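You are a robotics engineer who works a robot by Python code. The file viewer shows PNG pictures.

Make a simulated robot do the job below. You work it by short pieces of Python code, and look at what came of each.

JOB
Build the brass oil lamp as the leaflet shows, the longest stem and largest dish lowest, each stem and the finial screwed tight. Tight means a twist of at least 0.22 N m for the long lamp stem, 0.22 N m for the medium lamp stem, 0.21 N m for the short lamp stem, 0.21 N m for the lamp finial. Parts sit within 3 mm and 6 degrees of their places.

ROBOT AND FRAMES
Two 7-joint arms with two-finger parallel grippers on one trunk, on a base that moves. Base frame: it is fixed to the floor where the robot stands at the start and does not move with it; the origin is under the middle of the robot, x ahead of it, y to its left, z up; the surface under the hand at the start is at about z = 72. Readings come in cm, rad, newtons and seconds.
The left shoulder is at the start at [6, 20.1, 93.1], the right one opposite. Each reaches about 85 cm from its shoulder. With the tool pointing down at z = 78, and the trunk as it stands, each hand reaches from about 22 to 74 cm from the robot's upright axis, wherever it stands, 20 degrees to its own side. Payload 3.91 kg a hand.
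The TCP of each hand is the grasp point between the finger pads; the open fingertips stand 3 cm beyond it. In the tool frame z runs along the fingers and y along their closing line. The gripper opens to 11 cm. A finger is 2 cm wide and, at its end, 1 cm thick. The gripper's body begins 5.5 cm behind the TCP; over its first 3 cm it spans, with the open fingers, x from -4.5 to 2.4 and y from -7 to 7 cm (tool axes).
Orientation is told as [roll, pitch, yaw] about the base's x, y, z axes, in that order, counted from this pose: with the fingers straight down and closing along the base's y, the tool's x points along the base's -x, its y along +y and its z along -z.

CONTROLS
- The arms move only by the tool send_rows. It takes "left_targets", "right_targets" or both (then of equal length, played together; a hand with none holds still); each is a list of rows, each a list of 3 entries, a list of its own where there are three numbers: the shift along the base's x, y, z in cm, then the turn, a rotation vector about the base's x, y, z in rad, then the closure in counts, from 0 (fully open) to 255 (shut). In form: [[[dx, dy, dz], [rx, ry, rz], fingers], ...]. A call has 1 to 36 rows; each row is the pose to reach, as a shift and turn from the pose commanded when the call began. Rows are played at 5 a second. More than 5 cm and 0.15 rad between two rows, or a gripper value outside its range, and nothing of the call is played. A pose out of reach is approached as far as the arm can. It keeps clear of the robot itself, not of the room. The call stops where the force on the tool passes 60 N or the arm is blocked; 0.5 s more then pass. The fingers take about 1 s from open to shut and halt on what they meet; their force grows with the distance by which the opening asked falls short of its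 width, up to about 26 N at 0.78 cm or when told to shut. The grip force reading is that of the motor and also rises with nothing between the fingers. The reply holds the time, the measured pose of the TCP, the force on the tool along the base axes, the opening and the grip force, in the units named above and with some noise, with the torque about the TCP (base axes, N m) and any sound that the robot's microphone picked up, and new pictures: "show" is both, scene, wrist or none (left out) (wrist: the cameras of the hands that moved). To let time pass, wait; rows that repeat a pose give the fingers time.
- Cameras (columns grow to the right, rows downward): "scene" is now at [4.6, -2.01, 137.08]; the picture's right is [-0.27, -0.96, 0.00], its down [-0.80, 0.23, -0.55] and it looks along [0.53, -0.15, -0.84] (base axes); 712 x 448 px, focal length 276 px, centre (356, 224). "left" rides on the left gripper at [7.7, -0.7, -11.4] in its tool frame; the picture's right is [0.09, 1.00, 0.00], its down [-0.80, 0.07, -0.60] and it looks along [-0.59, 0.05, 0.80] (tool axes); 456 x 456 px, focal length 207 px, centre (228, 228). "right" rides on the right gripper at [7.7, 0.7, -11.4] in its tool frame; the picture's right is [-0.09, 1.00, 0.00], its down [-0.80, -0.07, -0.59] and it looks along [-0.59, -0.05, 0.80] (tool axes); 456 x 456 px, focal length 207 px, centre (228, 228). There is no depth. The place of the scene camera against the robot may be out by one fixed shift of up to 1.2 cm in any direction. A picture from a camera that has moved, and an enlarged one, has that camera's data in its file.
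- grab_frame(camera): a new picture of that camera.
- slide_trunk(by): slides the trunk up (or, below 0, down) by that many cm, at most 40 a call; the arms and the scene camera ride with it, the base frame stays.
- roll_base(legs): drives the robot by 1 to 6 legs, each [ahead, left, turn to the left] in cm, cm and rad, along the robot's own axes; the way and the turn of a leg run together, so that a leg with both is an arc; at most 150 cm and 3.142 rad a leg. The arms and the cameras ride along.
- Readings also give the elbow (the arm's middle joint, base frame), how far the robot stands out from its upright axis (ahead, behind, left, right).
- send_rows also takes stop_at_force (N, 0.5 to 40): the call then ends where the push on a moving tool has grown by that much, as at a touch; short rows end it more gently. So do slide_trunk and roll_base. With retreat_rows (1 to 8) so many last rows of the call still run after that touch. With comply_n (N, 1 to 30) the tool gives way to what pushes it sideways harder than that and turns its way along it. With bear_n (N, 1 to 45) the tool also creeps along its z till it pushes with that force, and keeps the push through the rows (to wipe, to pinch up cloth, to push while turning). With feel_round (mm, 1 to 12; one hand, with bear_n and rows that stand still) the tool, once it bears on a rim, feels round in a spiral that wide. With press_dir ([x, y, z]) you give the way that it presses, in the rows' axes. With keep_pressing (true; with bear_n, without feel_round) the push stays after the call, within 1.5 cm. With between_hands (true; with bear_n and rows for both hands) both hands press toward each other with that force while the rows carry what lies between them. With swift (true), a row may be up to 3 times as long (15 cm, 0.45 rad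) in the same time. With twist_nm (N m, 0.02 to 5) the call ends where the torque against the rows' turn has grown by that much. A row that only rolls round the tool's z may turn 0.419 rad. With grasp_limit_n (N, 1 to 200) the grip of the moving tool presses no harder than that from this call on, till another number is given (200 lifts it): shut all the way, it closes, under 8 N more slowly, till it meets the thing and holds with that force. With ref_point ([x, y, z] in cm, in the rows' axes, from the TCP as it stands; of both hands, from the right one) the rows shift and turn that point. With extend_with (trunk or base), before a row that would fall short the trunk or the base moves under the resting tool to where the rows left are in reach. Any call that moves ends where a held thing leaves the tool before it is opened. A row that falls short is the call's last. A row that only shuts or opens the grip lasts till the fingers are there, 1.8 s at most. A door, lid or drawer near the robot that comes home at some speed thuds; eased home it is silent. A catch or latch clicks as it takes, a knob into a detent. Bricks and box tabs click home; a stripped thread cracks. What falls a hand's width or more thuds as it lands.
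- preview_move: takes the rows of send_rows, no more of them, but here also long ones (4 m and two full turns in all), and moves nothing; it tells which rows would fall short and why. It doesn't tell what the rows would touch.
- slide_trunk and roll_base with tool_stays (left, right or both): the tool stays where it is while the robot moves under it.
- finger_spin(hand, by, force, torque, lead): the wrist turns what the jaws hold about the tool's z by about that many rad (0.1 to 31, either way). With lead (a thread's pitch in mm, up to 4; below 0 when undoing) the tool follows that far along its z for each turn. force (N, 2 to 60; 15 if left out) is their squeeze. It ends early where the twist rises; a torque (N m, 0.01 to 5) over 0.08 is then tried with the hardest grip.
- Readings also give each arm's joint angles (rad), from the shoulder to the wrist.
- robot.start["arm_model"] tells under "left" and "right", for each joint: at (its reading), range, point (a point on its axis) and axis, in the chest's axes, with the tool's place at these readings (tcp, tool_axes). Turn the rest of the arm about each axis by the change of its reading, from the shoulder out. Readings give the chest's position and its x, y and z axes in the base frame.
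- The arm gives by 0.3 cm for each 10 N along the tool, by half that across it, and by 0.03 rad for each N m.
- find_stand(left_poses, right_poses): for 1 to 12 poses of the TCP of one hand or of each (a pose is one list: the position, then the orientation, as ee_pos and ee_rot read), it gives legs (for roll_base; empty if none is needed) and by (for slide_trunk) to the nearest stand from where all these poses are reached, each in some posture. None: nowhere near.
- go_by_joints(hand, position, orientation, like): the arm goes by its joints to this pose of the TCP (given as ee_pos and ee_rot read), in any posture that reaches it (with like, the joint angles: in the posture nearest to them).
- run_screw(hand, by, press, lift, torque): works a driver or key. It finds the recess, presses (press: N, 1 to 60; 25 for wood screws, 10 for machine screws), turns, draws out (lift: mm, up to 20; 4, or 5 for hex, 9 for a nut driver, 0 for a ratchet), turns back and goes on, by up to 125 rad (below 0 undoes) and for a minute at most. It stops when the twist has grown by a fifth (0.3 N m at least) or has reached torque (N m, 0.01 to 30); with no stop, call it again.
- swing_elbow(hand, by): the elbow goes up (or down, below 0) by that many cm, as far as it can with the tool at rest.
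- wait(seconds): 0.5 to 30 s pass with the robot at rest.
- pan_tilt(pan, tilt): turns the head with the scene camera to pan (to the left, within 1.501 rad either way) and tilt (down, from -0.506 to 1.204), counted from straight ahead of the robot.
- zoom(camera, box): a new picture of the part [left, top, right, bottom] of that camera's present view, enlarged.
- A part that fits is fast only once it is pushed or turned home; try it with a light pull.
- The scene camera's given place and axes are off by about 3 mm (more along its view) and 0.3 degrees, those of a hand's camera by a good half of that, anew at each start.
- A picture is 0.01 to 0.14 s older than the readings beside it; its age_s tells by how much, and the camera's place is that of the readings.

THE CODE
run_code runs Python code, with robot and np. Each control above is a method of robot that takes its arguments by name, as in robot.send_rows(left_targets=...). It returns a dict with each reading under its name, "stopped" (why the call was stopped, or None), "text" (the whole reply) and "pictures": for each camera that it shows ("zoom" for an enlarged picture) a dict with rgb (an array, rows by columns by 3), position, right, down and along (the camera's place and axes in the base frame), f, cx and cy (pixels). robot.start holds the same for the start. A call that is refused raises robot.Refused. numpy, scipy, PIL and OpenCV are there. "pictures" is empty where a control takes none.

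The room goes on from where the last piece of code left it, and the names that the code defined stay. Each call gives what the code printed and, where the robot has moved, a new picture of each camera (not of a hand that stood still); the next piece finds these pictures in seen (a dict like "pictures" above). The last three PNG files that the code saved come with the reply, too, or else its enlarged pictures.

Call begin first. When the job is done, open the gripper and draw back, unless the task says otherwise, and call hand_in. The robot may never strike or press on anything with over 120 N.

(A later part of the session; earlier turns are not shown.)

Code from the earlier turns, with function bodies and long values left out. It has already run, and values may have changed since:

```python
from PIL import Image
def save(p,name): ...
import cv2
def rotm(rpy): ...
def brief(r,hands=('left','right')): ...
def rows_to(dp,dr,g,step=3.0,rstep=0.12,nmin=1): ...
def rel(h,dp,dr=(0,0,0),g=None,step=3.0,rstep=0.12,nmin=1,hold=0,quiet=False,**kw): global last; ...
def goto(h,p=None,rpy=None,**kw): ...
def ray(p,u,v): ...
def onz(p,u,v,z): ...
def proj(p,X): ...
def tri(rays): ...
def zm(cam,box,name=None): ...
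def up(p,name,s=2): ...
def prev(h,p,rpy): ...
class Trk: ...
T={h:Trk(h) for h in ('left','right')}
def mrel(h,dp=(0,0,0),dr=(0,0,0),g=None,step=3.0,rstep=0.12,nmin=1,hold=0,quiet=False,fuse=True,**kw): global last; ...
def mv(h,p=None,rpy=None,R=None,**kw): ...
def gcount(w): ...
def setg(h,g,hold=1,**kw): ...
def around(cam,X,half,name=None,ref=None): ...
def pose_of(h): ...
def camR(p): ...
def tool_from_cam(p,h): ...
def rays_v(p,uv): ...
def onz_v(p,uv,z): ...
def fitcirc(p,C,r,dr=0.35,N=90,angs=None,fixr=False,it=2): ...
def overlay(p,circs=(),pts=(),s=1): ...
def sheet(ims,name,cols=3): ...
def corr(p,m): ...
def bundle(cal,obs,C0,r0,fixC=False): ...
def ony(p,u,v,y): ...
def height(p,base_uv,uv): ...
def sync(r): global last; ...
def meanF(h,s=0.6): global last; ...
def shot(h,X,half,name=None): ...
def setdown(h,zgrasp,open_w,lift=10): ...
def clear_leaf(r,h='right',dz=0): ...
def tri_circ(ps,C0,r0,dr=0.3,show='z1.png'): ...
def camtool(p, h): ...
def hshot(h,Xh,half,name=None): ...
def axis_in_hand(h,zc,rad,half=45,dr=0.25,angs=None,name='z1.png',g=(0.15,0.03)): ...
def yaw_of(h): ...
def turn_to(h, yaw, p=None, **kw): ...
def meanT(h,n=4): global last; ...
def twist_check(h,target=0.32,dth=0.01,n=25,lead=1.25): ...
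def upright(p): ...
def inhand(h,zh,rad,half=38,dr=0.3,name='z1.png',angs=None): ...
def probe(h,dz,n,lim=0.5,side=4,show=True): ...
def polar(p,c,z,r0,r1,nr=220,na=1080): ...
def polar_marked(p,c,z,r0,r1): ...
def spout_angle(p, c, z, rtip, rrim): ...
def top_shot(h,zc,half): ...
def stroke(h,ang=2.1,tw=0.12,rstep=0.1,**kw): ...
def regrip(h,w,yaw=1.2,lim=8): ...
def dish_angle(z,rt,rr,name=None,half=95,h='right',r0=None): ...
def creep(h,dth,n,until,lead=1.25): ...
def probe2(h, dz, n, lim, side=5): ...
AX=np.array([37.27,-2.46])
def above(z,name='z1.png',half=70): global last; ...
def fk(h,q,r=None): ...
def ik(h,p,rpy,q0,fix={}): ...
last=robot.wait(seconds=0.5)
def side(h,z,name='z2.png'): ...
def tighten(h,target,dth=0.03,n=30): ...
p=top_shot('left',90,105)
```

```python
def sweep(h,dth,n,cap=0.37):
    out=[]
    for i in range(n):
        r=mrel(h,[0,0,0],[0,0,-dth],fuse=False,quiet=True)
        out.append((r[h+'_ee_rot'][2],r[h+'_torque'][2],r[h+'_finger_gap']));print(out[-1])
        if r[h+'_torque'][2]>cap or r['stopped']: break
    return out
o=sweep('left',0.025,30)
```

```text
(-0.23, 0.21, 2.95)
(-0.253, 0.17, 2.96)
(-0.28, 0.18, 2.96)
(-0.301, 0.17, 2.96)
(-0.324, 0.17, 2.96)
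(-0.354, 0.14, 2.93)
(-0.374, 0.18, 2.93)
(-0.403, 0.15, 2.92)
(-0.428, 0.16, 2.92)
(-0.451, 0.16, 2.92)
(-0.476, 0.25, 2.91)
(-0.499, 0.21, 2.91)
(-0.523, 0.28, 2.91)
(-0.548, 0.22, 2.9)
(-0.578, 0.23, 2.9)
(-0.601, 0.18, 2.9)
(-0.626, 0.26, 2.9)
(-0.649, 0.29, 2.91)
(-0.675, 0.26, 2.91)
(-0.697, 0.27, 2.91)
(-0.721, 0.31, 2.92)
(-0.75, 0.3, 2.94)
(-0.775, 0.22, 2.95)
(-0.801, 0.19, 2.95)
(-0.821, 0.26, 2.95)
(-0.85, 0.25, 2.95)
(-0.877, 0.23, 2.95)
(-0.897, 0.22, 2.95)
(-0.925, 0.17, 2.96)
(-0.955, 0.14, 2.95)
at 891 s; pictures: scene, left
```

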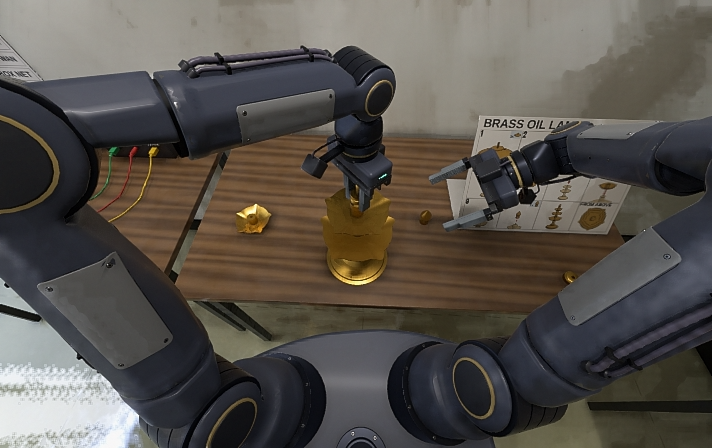

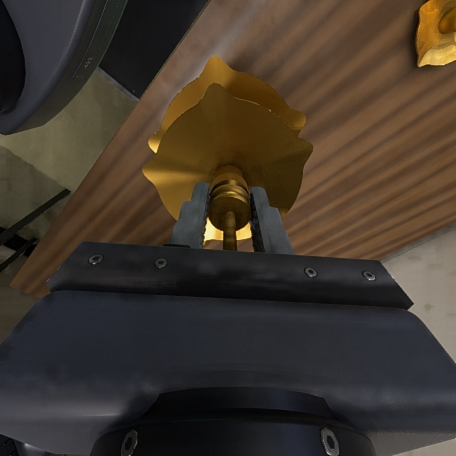

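```python
setg('left',gcount(4.6),hold=2,quiet=True)
mrel('left',[0,0,4],step=1,quiet=True)
r=robot.slide_trunk(by=7);sync(r);brief(r)
turn_to('left',0,[37.27,-2.46,108.7],g=0,hold=3);last=robot.wait(seconds=0.5);brief(last,('left',));print(T['left'].p,last['left_joint angles'])
c=axis_in_hand('left',98.4,1.41,half=38,dr=0.2,g=(0,0),name='z4.png');print('world',T['left'].p[:2]+c)
Lv=shot('left',[37.3,-2.4,101],38); Rv=shot('right',[37.3,-2.4,100.5],45)
sheet([Lv['rgb'],Rv['rgb']],'z1.png')
def above(h,z,name='z1.png',half=70):
    global last
    mv(h,[AX[0]+4.0,AX[1]+(0.7 if h=='left' else -0.7),z],[0,0.3,0],g=0,quiet=True,hold=2);last=robot.wait(seconds=0.5)
    p=shot(h,[AX[0],AX[1],90],half); 
    Image.fromarray(cv2.resize(p['rgb'].astype(np.uint8),None,fx=2,fy=2,interpolation=cv2.INTER_CUBIC)).save(name);print(p['position']);return p
p=above('left',116,'z2.png')
sheet([polar_marked(p,AX,86.0,7.2,10),polar_marked(p,AX,93.9,5.5,8)],'z3.png',1)
```

```text
t=894.7 stopped=None
 left pos [37.46, -2.48, 109.81] rot [-0.001, 0.006, -0.955] F [0.0, -0.2, -1.4] T [-0.01, -0.01, -0.03] gap 4.65 gf 0.1
 right pos [37.21, -20.92, 102.86] rot [0.008, -0.993, 1.571] F [0.2, 0.4, 0.5] T [-0.02, 0.01, 0.02] gap 10.95 gf 0.0
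t=897.3 stopped=None
 left pos [37.1, -2.24, 108.89] rot [0.002, -0.002, -0.006] F [0.3, 0.3, 0.1] T [0.0, -0.01, 0.01] gap 10.95 gf 0.0
[ 37.185  -2.35  108.8  ] [-0.613, 0.468, 0.22, 1.52, -0.34, 1.436, 0.911]
free [  0.239  -0.162 -10.4  ] 1.437 0.69 fixed r [ 0.231 -0.164] rot [0.002, -0.002, -0.006]
world [37.41643218 -2.51423031]
[ 37.23969723  -2.57520211 129.07815993]
at 899 s; pictures: scene, right, left, z1.png, z2.png, z3.png
```

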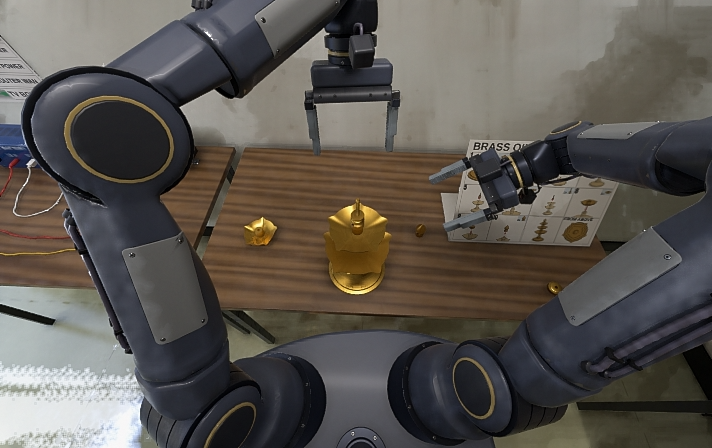

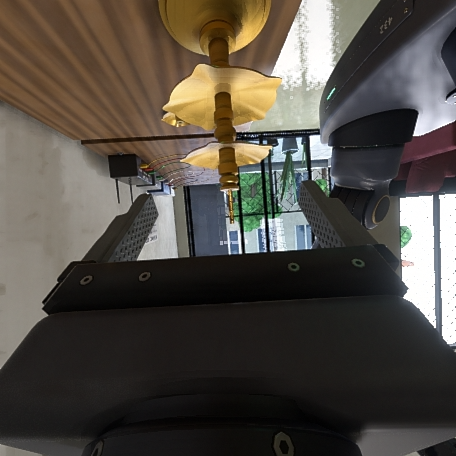

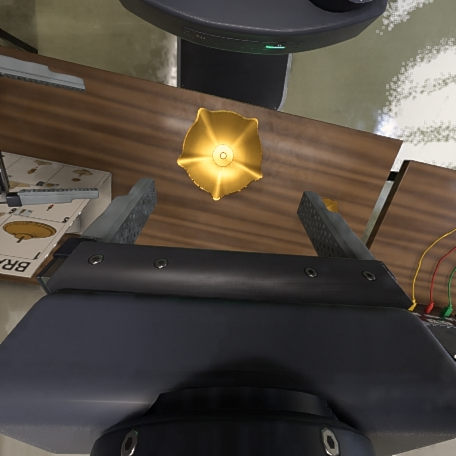

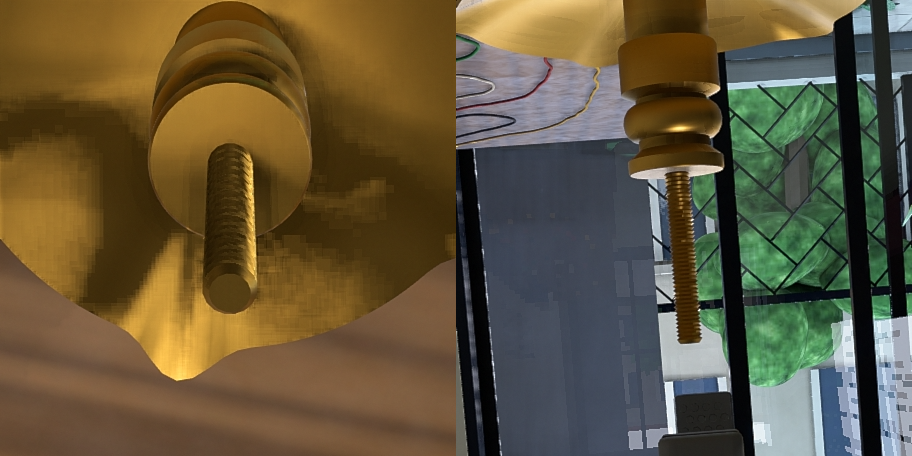

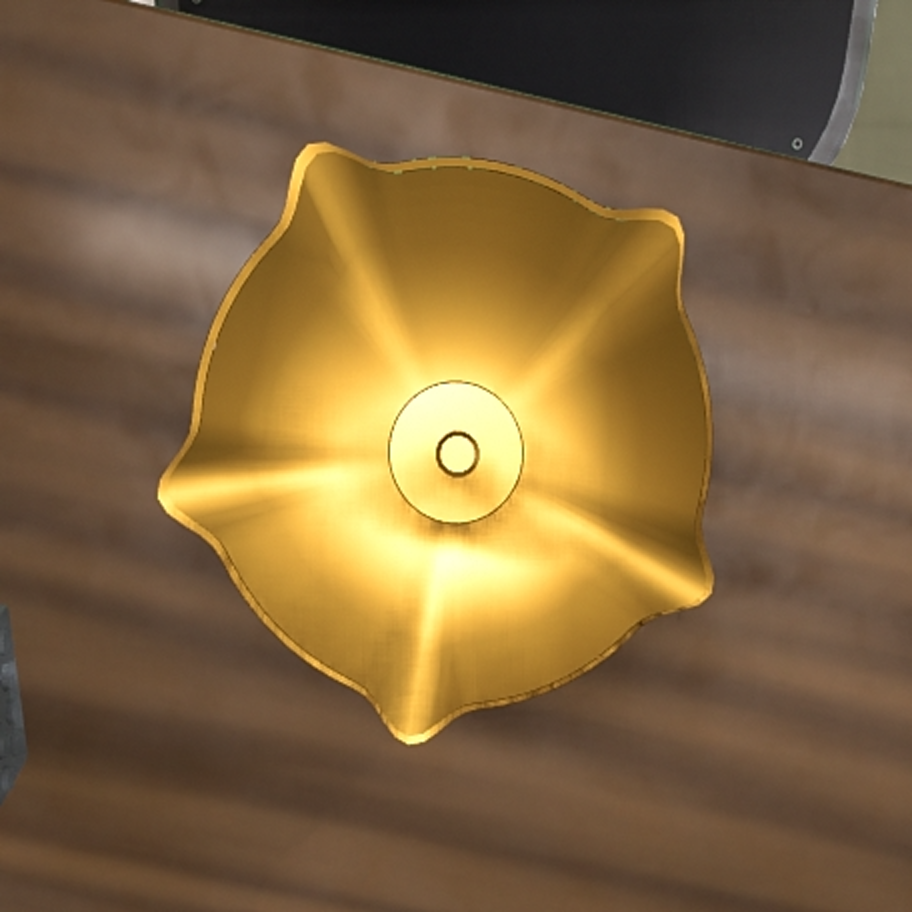

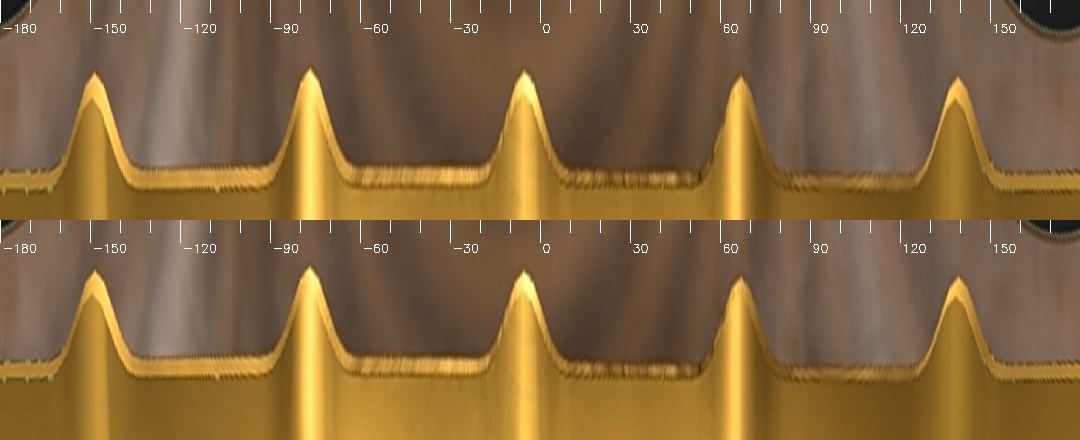

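```python
print('stud tip',tri([ray(Lv,230,293.5),ray(Rv,690-456,342)]),'face',tri([ray(Lv,230,161),ray(Rv,677-456,171)]))
mv('left',[50,24,112],[0,0,0],quiet=True)
r=mv('left',[50.8,27,85],[0,0,0],step=2.5,stop_at_force=5);print(r['left_joint angles']);last=robot.wait(seconds=0.5)
c=axis_in_hand('left',74.6,1.213,half=38,dr=0.6,name='z1.png',g=(0,0));cs=T['left'].p[:2]+c;print(cs)
p=shot('left',[cs[0]-0.8,cs[1],73.8],66)
print('small',spout_angle(p,cs,73.8,5.3,4.6))
Image.fromarray(polar_marked(p,cs,73.8,3.5,6.5)).save('z3.png')
```

```text
stud tip (array([ 37.18440134,  -2.42268715, 103.98968673]), [0.00750188363850778, 0.007501883638506559]) face (array([37.17509941, -2.43428972, 98.72270908]), [0.009289777611776937, 0.009289777611777723])
t=913.4 stopped=None
 left pos [50.8, 26.97, 85.08] rot [0.0, 0.002, 0.003] F [0.4, -0.4, -0.2] T [-0.01, 0.03, -0.02] gap 10.95 gf 0.0
   cmd [50.8  26.99 85.02] err [ 0.   -0.03  0.08]
[0.126, 0.7, 0.012, 1.583, -0.471, 0.873, 0.197]
free [ -0.132  -0.473 -10.416] 1.207 0.67 fixed r [-0.131 -0.472] rot [0.0, 0.002, 0.003]
[50.66871729 26.52230601]
small (69.5, 1.5)
at 914 s; pictures: scene, left, z1.png, z3.png
```

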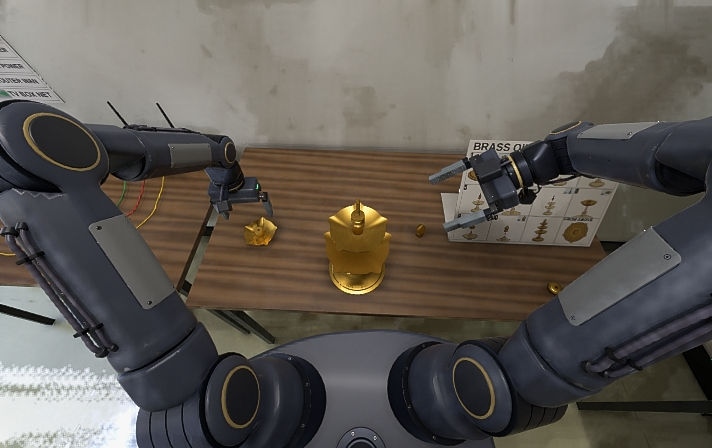

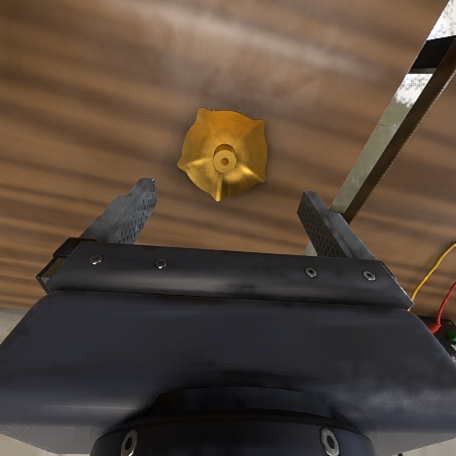

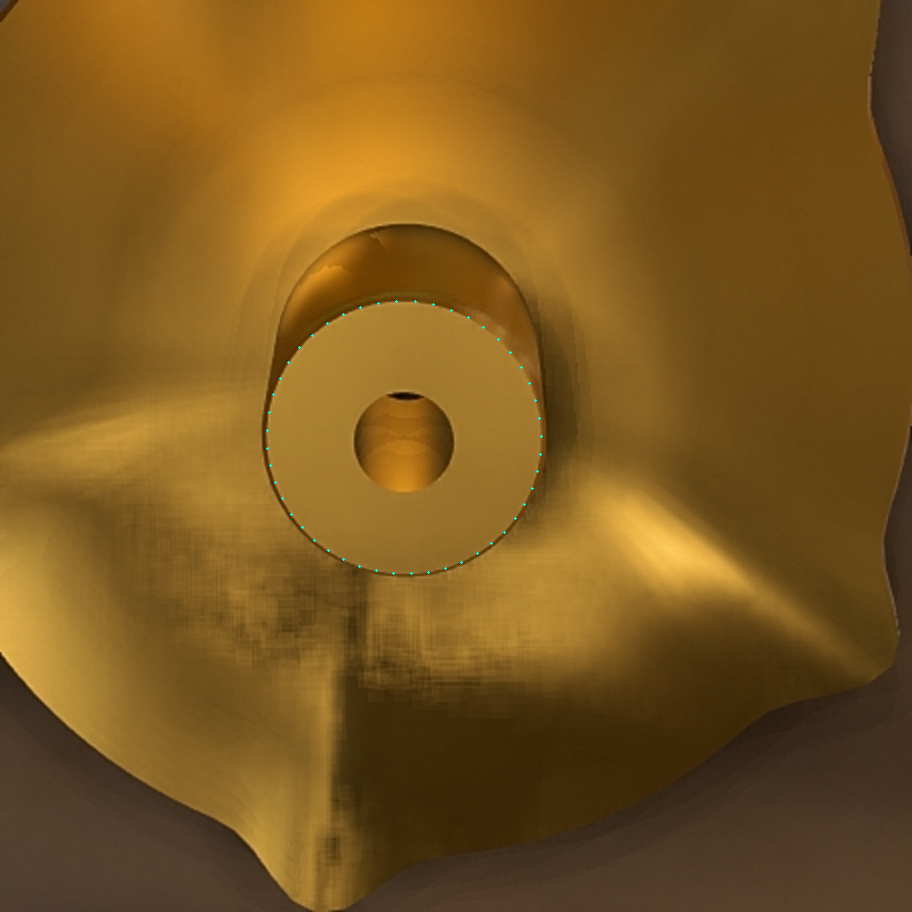

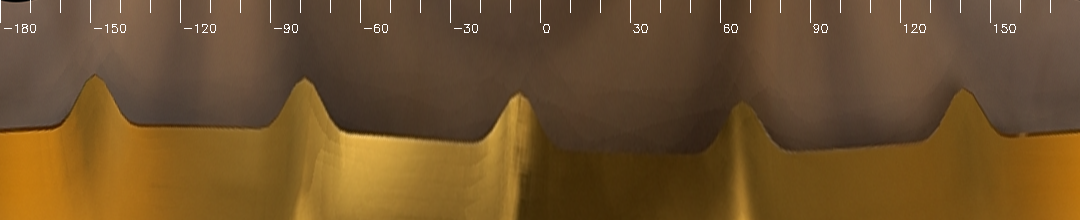

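```python
mv('left',[cs[0]-0.02,cs[1],79],[0,0,0],g=gcount(3.3),hold=4,step=1.5,quiet=True)
r=mv('left',[None,None,76.25],step=0.4,stop_at_force=3.5)
if not r['stopped']:
    setg('left',255,hold=3)
    mrel('left',[0,0,4],step=1,quiet=True);print(meanF('left'))
    Cd=inhand('left',74.6-76.25,1.215)
    mv('left',[None,None,111],step=3,quiet=True)
    mv('left',[37.22-Cd[0],-2.46,111],[0,0,0],step=2.5,quiet=True)
    mv('left',[None,None,108.9],step=0.7);last=robot.wait(seconds=0.5)
    side('right',103.5,'z2.png')
    p=around('scene',[37.3,-2.4,104],24,'z3.png')
```

```text
t=917.4 stopped=None
 left pos [50.53, 26.51, 76.25] rot [0.0, 0.002, 0.002] F [0.2, 0.3, -0.6] T [0.01, 0.01, -0.01] gap 3.36 gf 0.0
   cmd [50.63 26.5  76.25] err [-0.12  0.01  0.  ]
t=918.8 stopped=None
 left pos [50.62, 26.45, 76.01] rot [0.0, 0.002, 0.002] F [-0.2, 0.5, 0.0] T [-0.03, 0.01, 0.0] gap 2.39 gf 26.1
   cmd [50.63 26.5  76.25] err [-0.01 -0.05 -0.24]
[-0.15 -0.18 -2.68]
in hand [ 0.064  0.011 -1.65 ] 1.229 0.68
t=928.2 stopped=None
 left pos [37.26, -2.34, 108.87] rot [-0.002, -0.003, -0.004] F [-0.2, 0.5, -2.4] T [-0.03, -0.01, 0.01] gap 2.36 gf 25.7
   cmd [ 37.16  -2.44 108.9 ] err [ 0.11  0.11 -0.03]
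at 929 s; pictures: scene, left, z1.png, z2.png, z3.png
```

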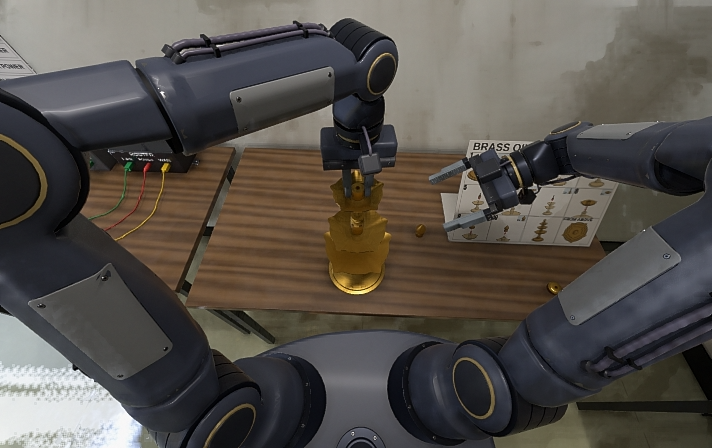

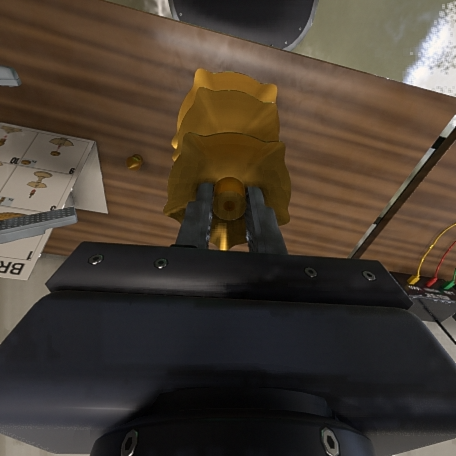

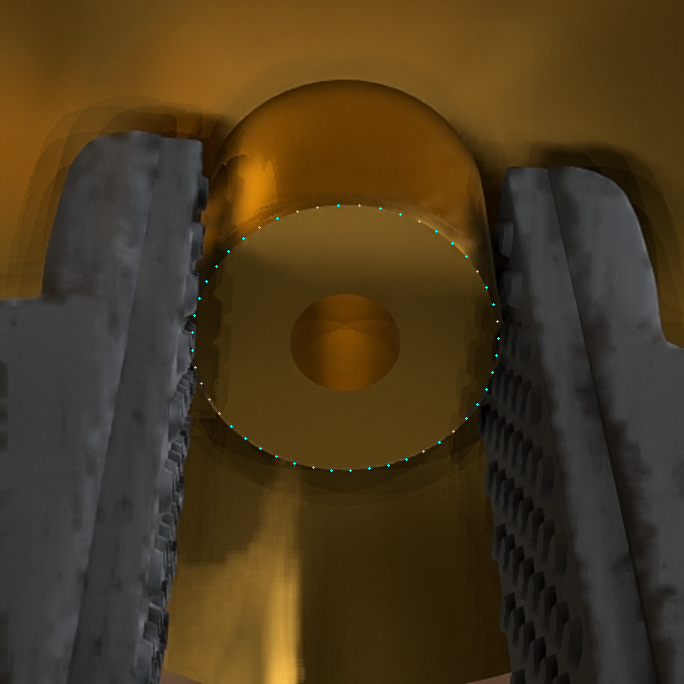

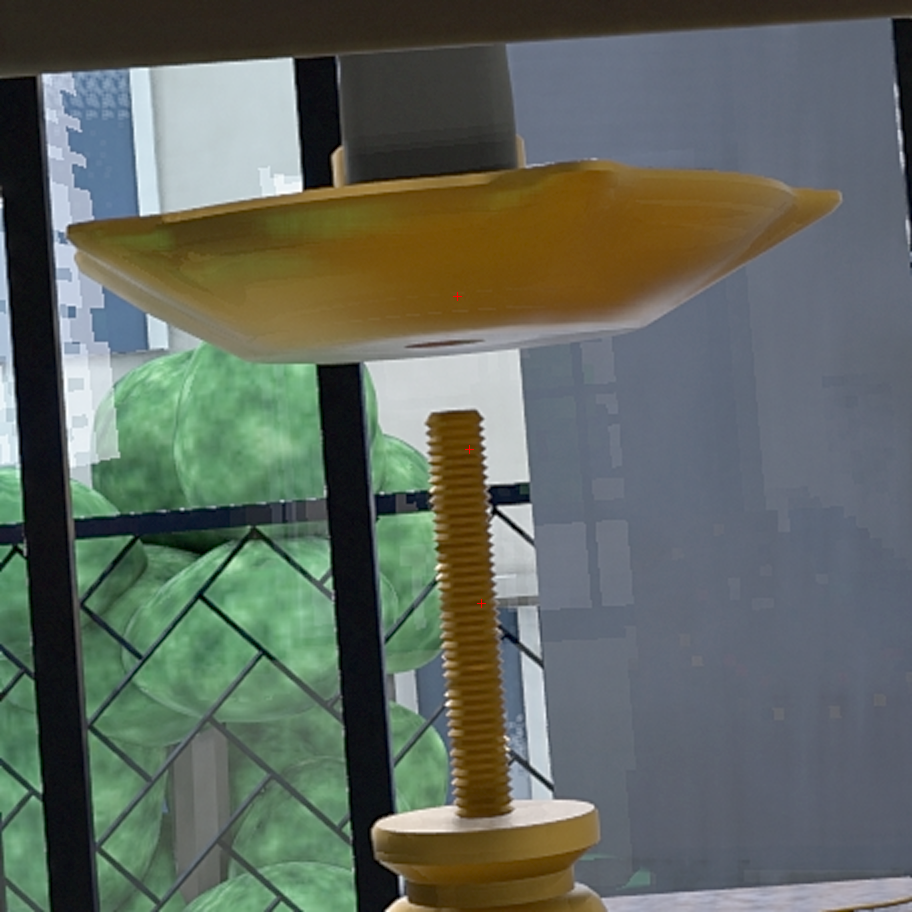

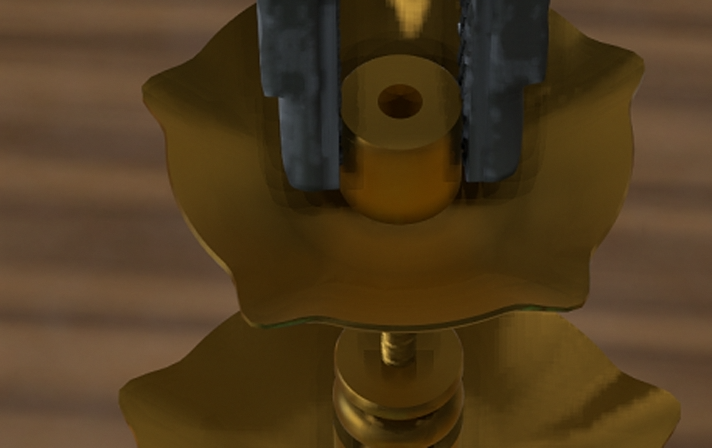

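```python
mrel('left',[0.06,0.02,-0.6],step=0.2,fuse=False,quiet=True)
ok=probe2('left',-0.15,7,lim=0)
if ok: ok=probe2('left',-0.35,12,lim=0)
if ok: ok=probe2('left',-0.1,9,lim=0)
side('right',100.5,'z2.png');
```

```text
[ 37.22  -2.42 108.15] [37.23, -2.44, 108.24] [ 0.09 -0.2  -2.6 ]
[ 37.22  -2.42 108.  ] [37.25, -2.46, 108.02] [ 0.01  0.01 -2.65]
[ 37.22  -2.42 107.85] [37.22, -2.53, 107.79] [ 0.58  0.41 -2.11]
[ 37.22  -2.42 107.7 ] [37.42, -2.41, 107.74] [-0.41  0.41 -2.39]
[ 37.22  -2.42 107.55] [37.37, -2.34, 107.58] [-0.14 -0.26 -2.58]
[ 37.22  -2.42 107.4 ] [37.18, -2.58, 107.38] [ 0.28  0.27 -2.41]
[ 37.22  -2.42 107.25] [37.29, -2.55, 107.24] [-0.2  -0.22 -2.58]
[ 37.22  -2.42 106.9 ] [37.24, -2.48, 106.76] [ 0.16  0.99 -1.97]
[ 37.22  -2.42 106.55] [37.2, -2.39, 106.54] [ 0.36 -0.23 -2.4 ]
[ 37.22  -2.42 106.2 ] [37.25, -2.42, 106.11] [ 0.11 -0.3  -2.04]
[ 37.22  -2.42 105.85] [37.3, -2.44, 105.77] [-0.44 -0.53 -2.48]
[ 37.22  -2.42 105.5 ] [37.2, -2.44, 105.48] [ 0.08 -0.17 -2.57]
[ 37.22  -2.42 105.15] [37.21, -2.42, 105.24] [ 0.   -0.07 -2.49]
[ 37.22  -2.42 104.8 ] [37.21, -2.45, 104.73] [-0.68  0.38 -2.76]
[ 37.22  -2.42 104.45] [37.3, -2.45, 104.4] [-0.09 -0.19 -2.54]
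[ 37.22  -2.42 104.1 ] [37.21, -2.36, 104.03] [ 0.07  0.16 -2.48]
[ 37.22  -2.42 103.75] [37.23, -2.55, 103.74] [ 0.12 -0.44 -2.1 ]
[ 37.22  -2.42 103.4 ] [37.28, -2.36, 103.45] [-2.6  -0.22 -1.91]
[ 37.19  -2.42 103.05] [37.27, -2.51, 103.08] [-0.95  0.54 -2.47]
[ 37.19  -2.42 102.95] [37.27, -2.48, 103.03] [-0.23 -0.15 -2.39]
[ 37.19  -2.42 102.85] [37.22, -2.42, 102.9] [ 0.09  0.32 -2.52]
[ 37.19  -2.42 102.75] [37.2, -2.52, 102.74] [-1.23  0.43 -1.33]
[ 37.17  -2.42 102.65] [37.2, -2.53, 102.74] [-0.58  1.49  1.59]
at 953 s; pictures: scene, left, z2.png
```

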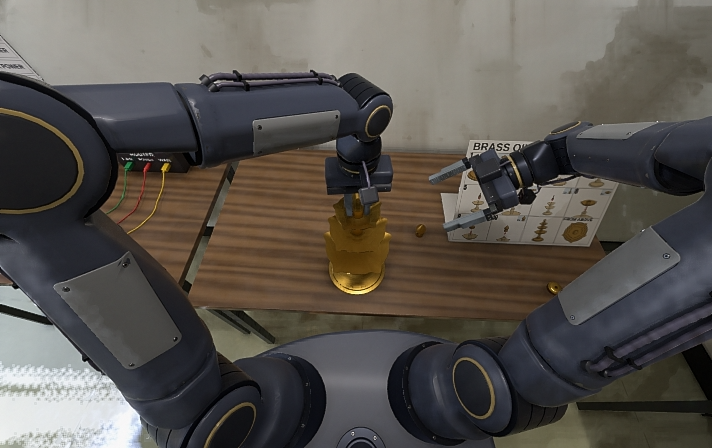

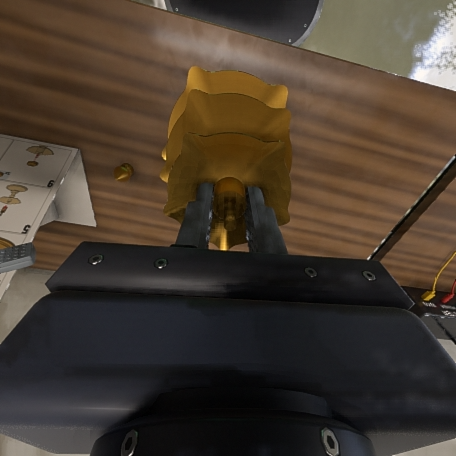

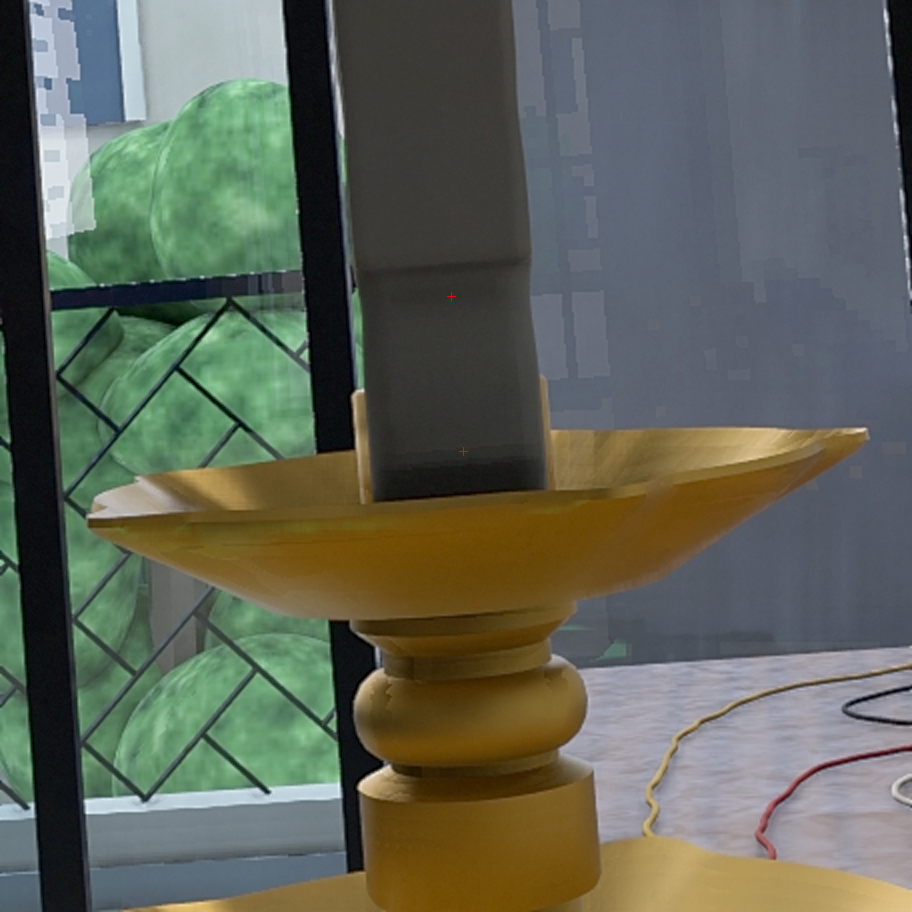

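```python
setg('left',gcount(3.2),hold=2,quiet=True)
mrel('left',[0,0,8],step=1,quiet=True)
AX=np.array([37.23,-2.45])
p=above('left',122,'z2.png',56)
sheet([polar_marked(p,AX,100.35,3.9,6.4)],'z3.png',1)
mv('left',[38,18,114],[0,-0.3,-0.8],quiet=True)
r=mv('left',[37.25,16,103],[0,-0.98,-1.57],step=2,stop_at_force=5);print(r['left_joint angles'],r['left_elbow'])
```

```text
!! off by [-0.69 -0.13 -2.18]
   >> left hand out of reach, approached as far as the arm can: row 5 (row 5: joint 6 at its end (1 is at the shoulder); short by 2.3 cm and 0.052 rad)
[ 35.84724314  -2.54572714 132.50486308]
t=966.8 stopped=None
 left pos [37.18, 15.9, 102.97] rot [-0.003, -0.982, -1.561] F [-0.6, -1.3, -0.2] T [0.01, 0.03, 0.0] gap 11.0 gf 0.0
   cmd [ 37.23  15.97 102.99] err [-0.07 -0.1  -0.03]
[0.003, 0.199, -0.276, 1.969, 0.7, 1.262, -2.159] [12.11, 31.84, 133.56]
at 967 s; pictures: scene, left, z2.png, z3.png
```

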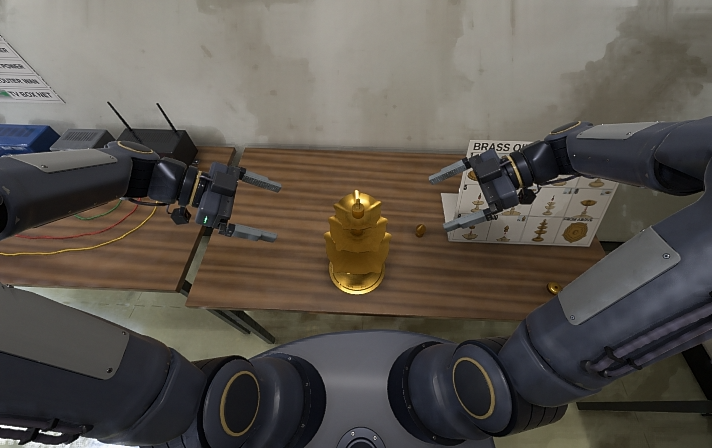

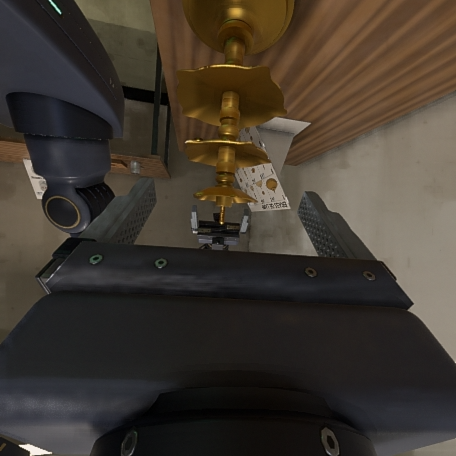

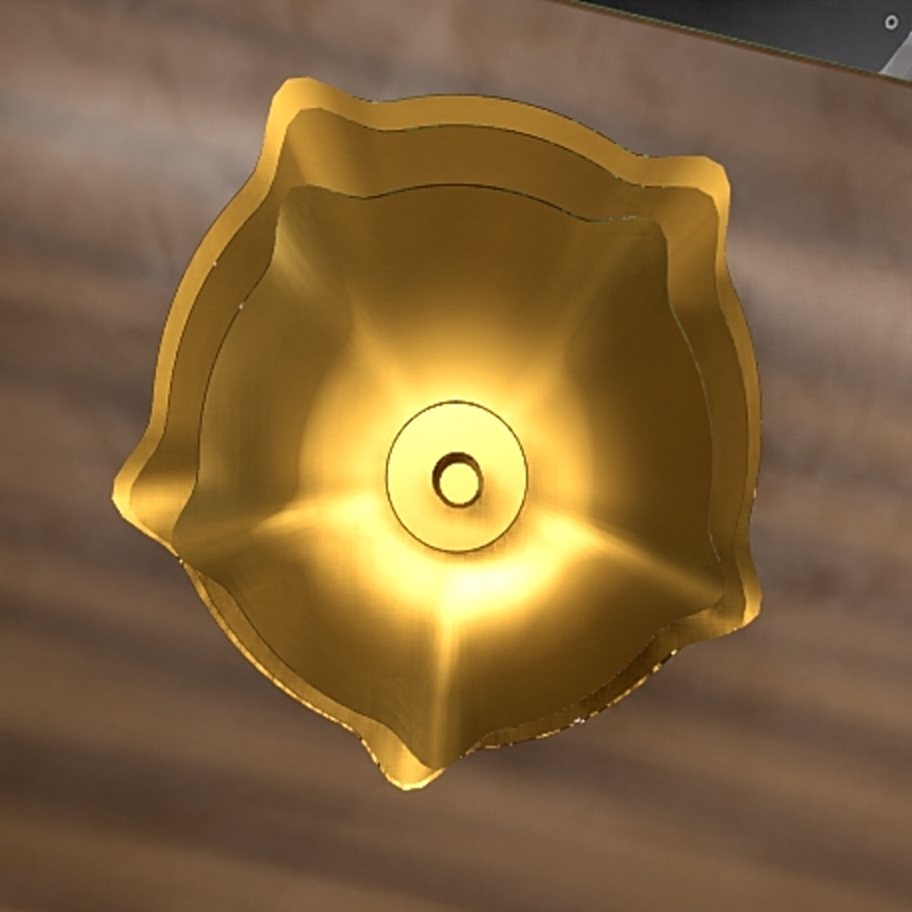

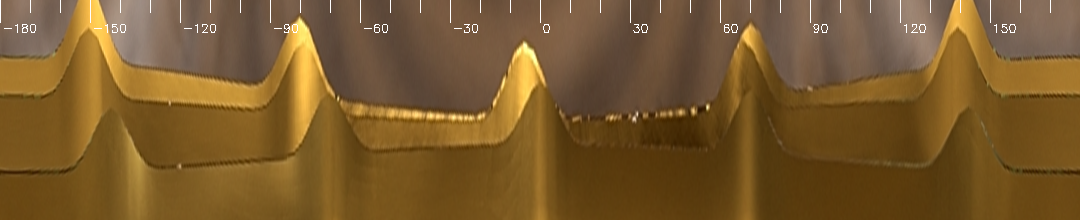

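```python
mv('right',[37.3,-20,113],[0,-0.3,0.8],quiet=True)
r=mv('right',[AX[0],AX[1],111],[0,0,0],g=gcount(3.3),step=2,quiet=True);print(r['right_joint angles'],r['right_elbow']);last=robot.wait(seconds=0.5)
c=axis_in_hand('right',101.2,1.213,half=38,dr=0.3,name='z1.png',g=(0.0,0))
mrel('right',[c[0],c[1],0],quiet=True,fuse=False)
r=mv('right',[None,None,102.9],step=0.5,stop_at_force=3.5)
if not r['stopped']:
    setg('right',255,hold=2,grasp_limit_n=12)
    print(meanF('right'))
    p=top_shot('right',100,100)
    sheet([polar_marked(p,AX,100.35,3.9,6.4),polar_marked(p,AX,93.9,5.5,8),polar_marked(p,AX,86.0,7.2,10)],'z3.png',1)
```

```text
[-0.684, 0.36, 0.024, 1.543, -0.274, 1.471, 0.766] [14.47, -23.92, 134.51]
free [-0.102 -0.166 -9.827] 1.211 0.6 fixed r [-0.101 -0.166] rot [0.004, -0.003, -0.001]
t=976.4 stopped=None
 right pos [37.09, -2.56, 102.88] rot [0.004, -0.001, -0.001] F [0.2, 0.1, 0.4] T [-0.03, -0.01, 0.0] gap 3.32 gf 0.0
   cmd [ 37.16  -2.56 102.9 ] err [-0.09  0.01 -0.02]
t=978.1 stopped=None
 right pos [37.18, -2.51, 102.9] rot [0.003, 0.001, 0.007] F [-1.4, 3.3, 0.8] T [0.01, -0.01, 0.04] gap 2.36 gf 10.9
   cmd [ 37.16  -2.56 102.9 ] err [0.02 0.05 0.  ]
[-2.44  3.63  2.04]
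at 979 s; pictures: scene, right, z1.png, z3.png
```

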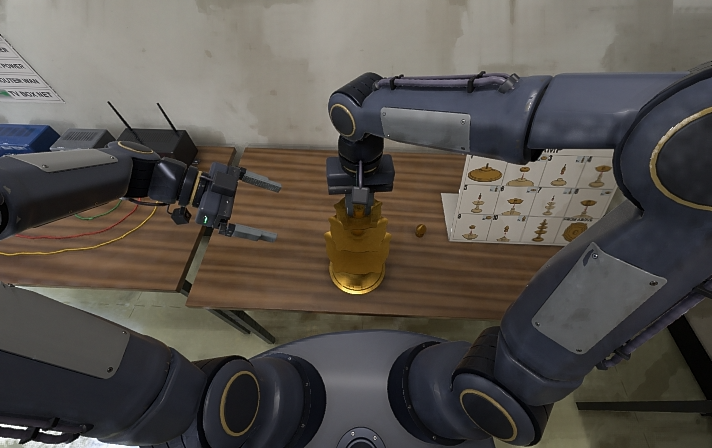

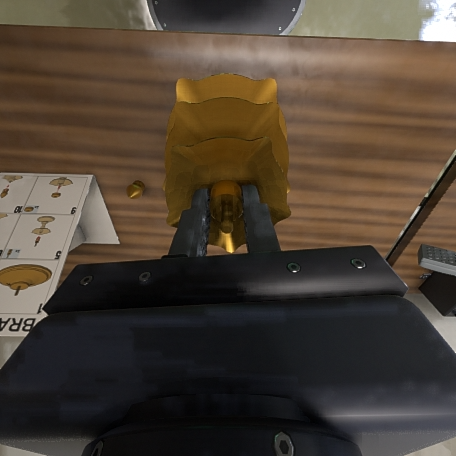

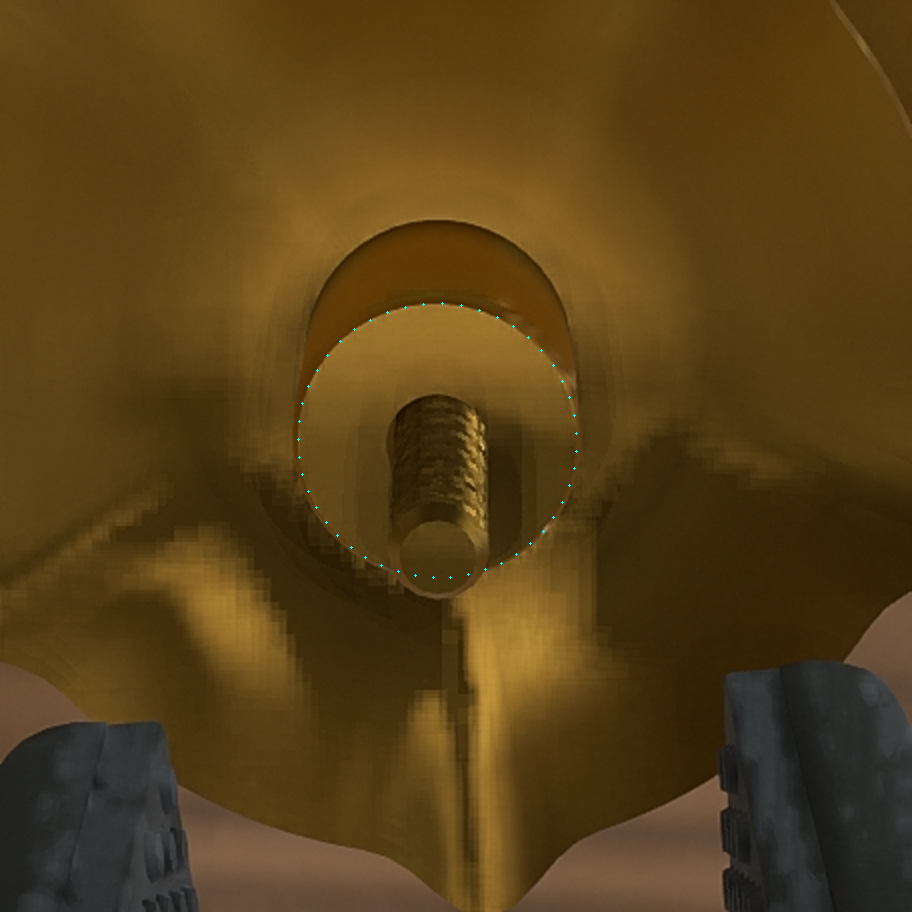

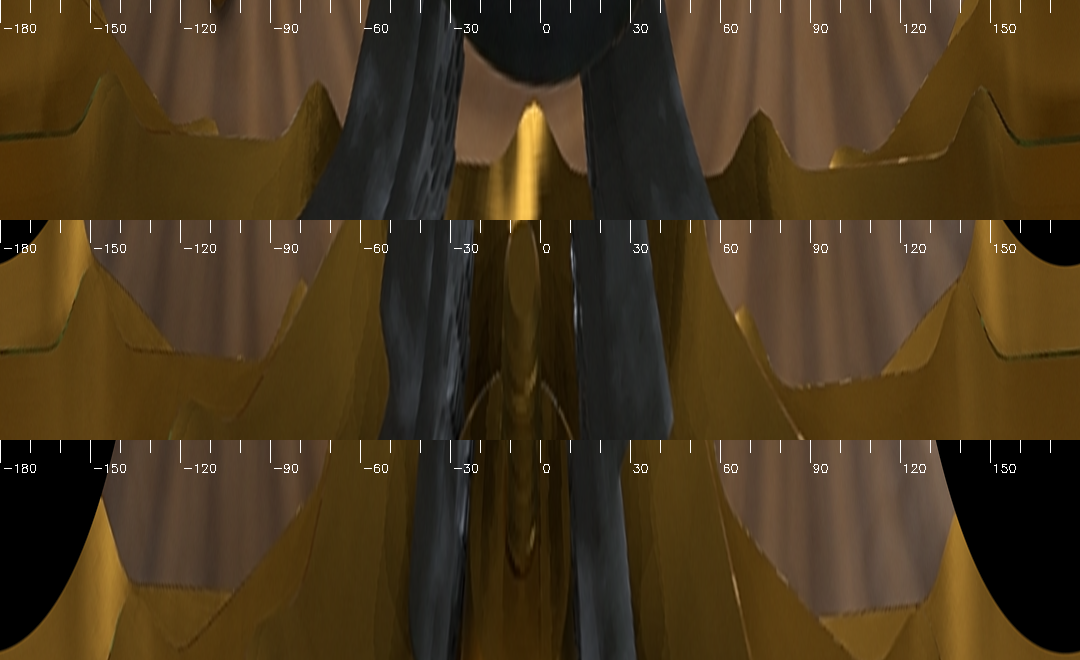

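```python
mrel('right',[-0.03,0.05,0.03],quiet=True,fuse=False)
r=mrel('right',[0,0,0],[0,0,-0.083],rstep=0.02,fuse=False);print(meanF('right'))
setg('right',gcount(3.2),hold=2,quiet=True,grasp_limit_n=200)
mrel('right',[0,0,8],step=1,quiet=True)
p=above('right',118,'z2.png',58)
sheet([polar_marked(p,AX,100.35,3.9,6.4)],'z3.png',1)
```

```text
t=980.3 stopped=None
 right pos [37.18, -2.48, 102.9] rot [0.001, -0.001, -0.077] F [-0.3, 1.2, 2.1] T [0.01, 0.01, 0.0] gap 2.36 gf 10.6
   cmd [ 37.13  -2.51 102.93] err [ 0.05  0.03 -0.03]
[0.05 1.41 1.88]
[ 37.37643419  -2.28021512 131.14409675]
at 986 s; pictures: scene, right, z2.png, z3.png
```

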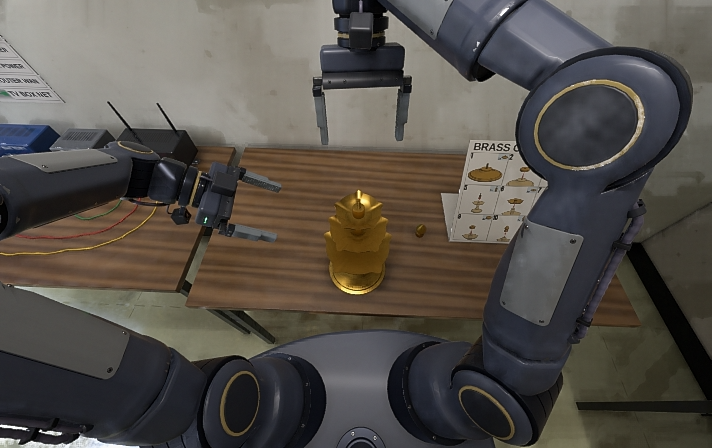

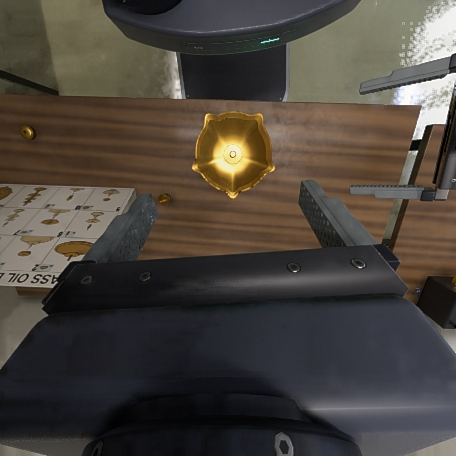

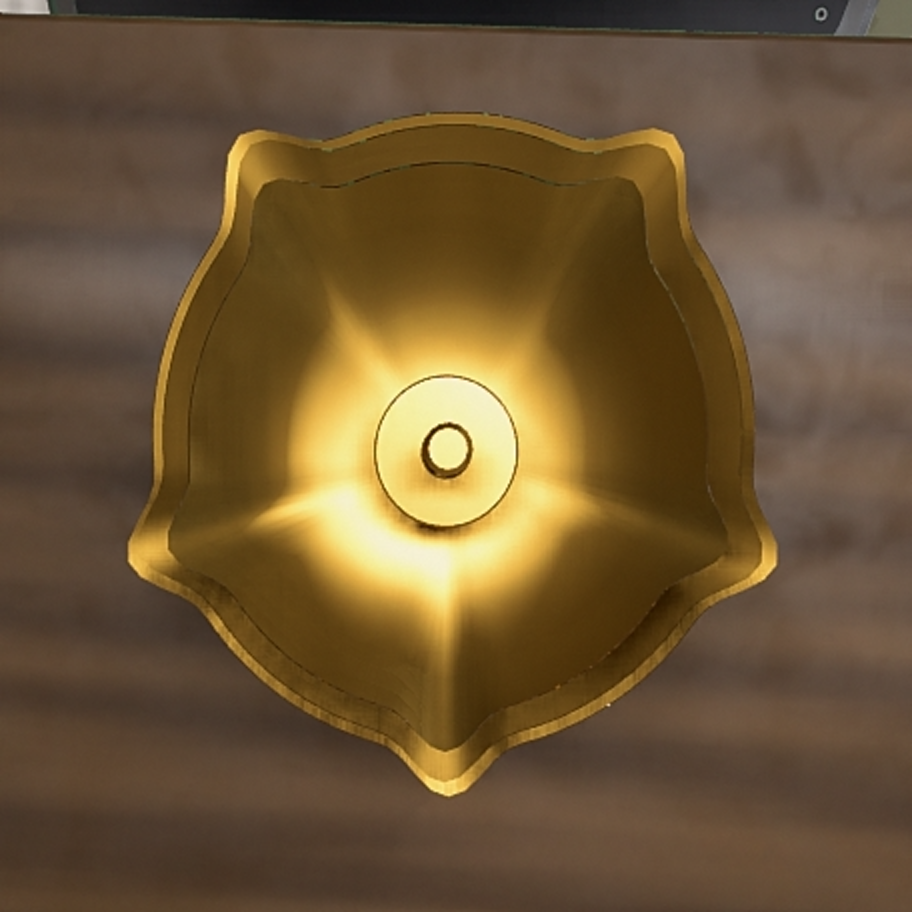

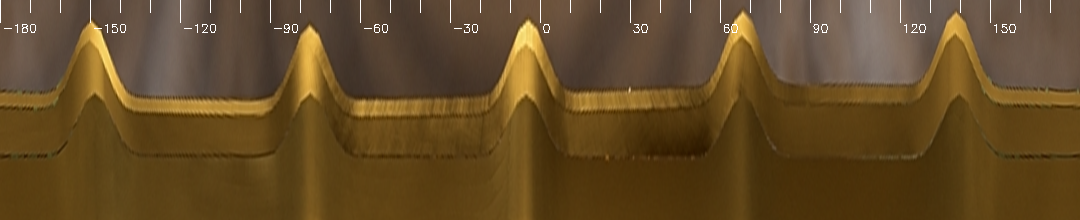

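```python
mv('right',[40,-22,112],[0,0,0],quiet=True)
mv('right',[37,-25,98],[0,0,0],quiet=True,stop_at_force=6)
r=mv('right',[26.7,-56.5,90],[0,0,0],quiet=True);print(r['right_joint angles'],r['right_elbow'])
r=mv('right',[26.7,-56.5,83],[0,0,0],g=gcount(6),step=1.5,stop_at_force=5);last=robot.wait(seconds=0.5)
P1=shot('right',[26.7,-56.5,73],42)
turn_to('right',-1.2);last=robot.wait(seconds=0.5)
P2=shot('right',[26.7,-56.5,73],42)
sheet([P1['rgb'],P2['rgb']],'z1.png')
```

```text
[0.531, 0.311, -0.55, 1.7, -0.026, 0.871, -1.025] [14.3, -36.26, 130.7]
t=1000.5 stopped=None
 right pos [26.52, -56.41, 83.14] rot [0.0, 0.001, 0.0] F [0.4, -0.1, -0.5] T [0.01, -0.01, 0.0] gap 6.0 gf 0.1
   cmd [ 26.68 -56.49  83.01] err [-0.18  0.09  0.14]
at 1004 s; pictures: scene, right, z1.png
```

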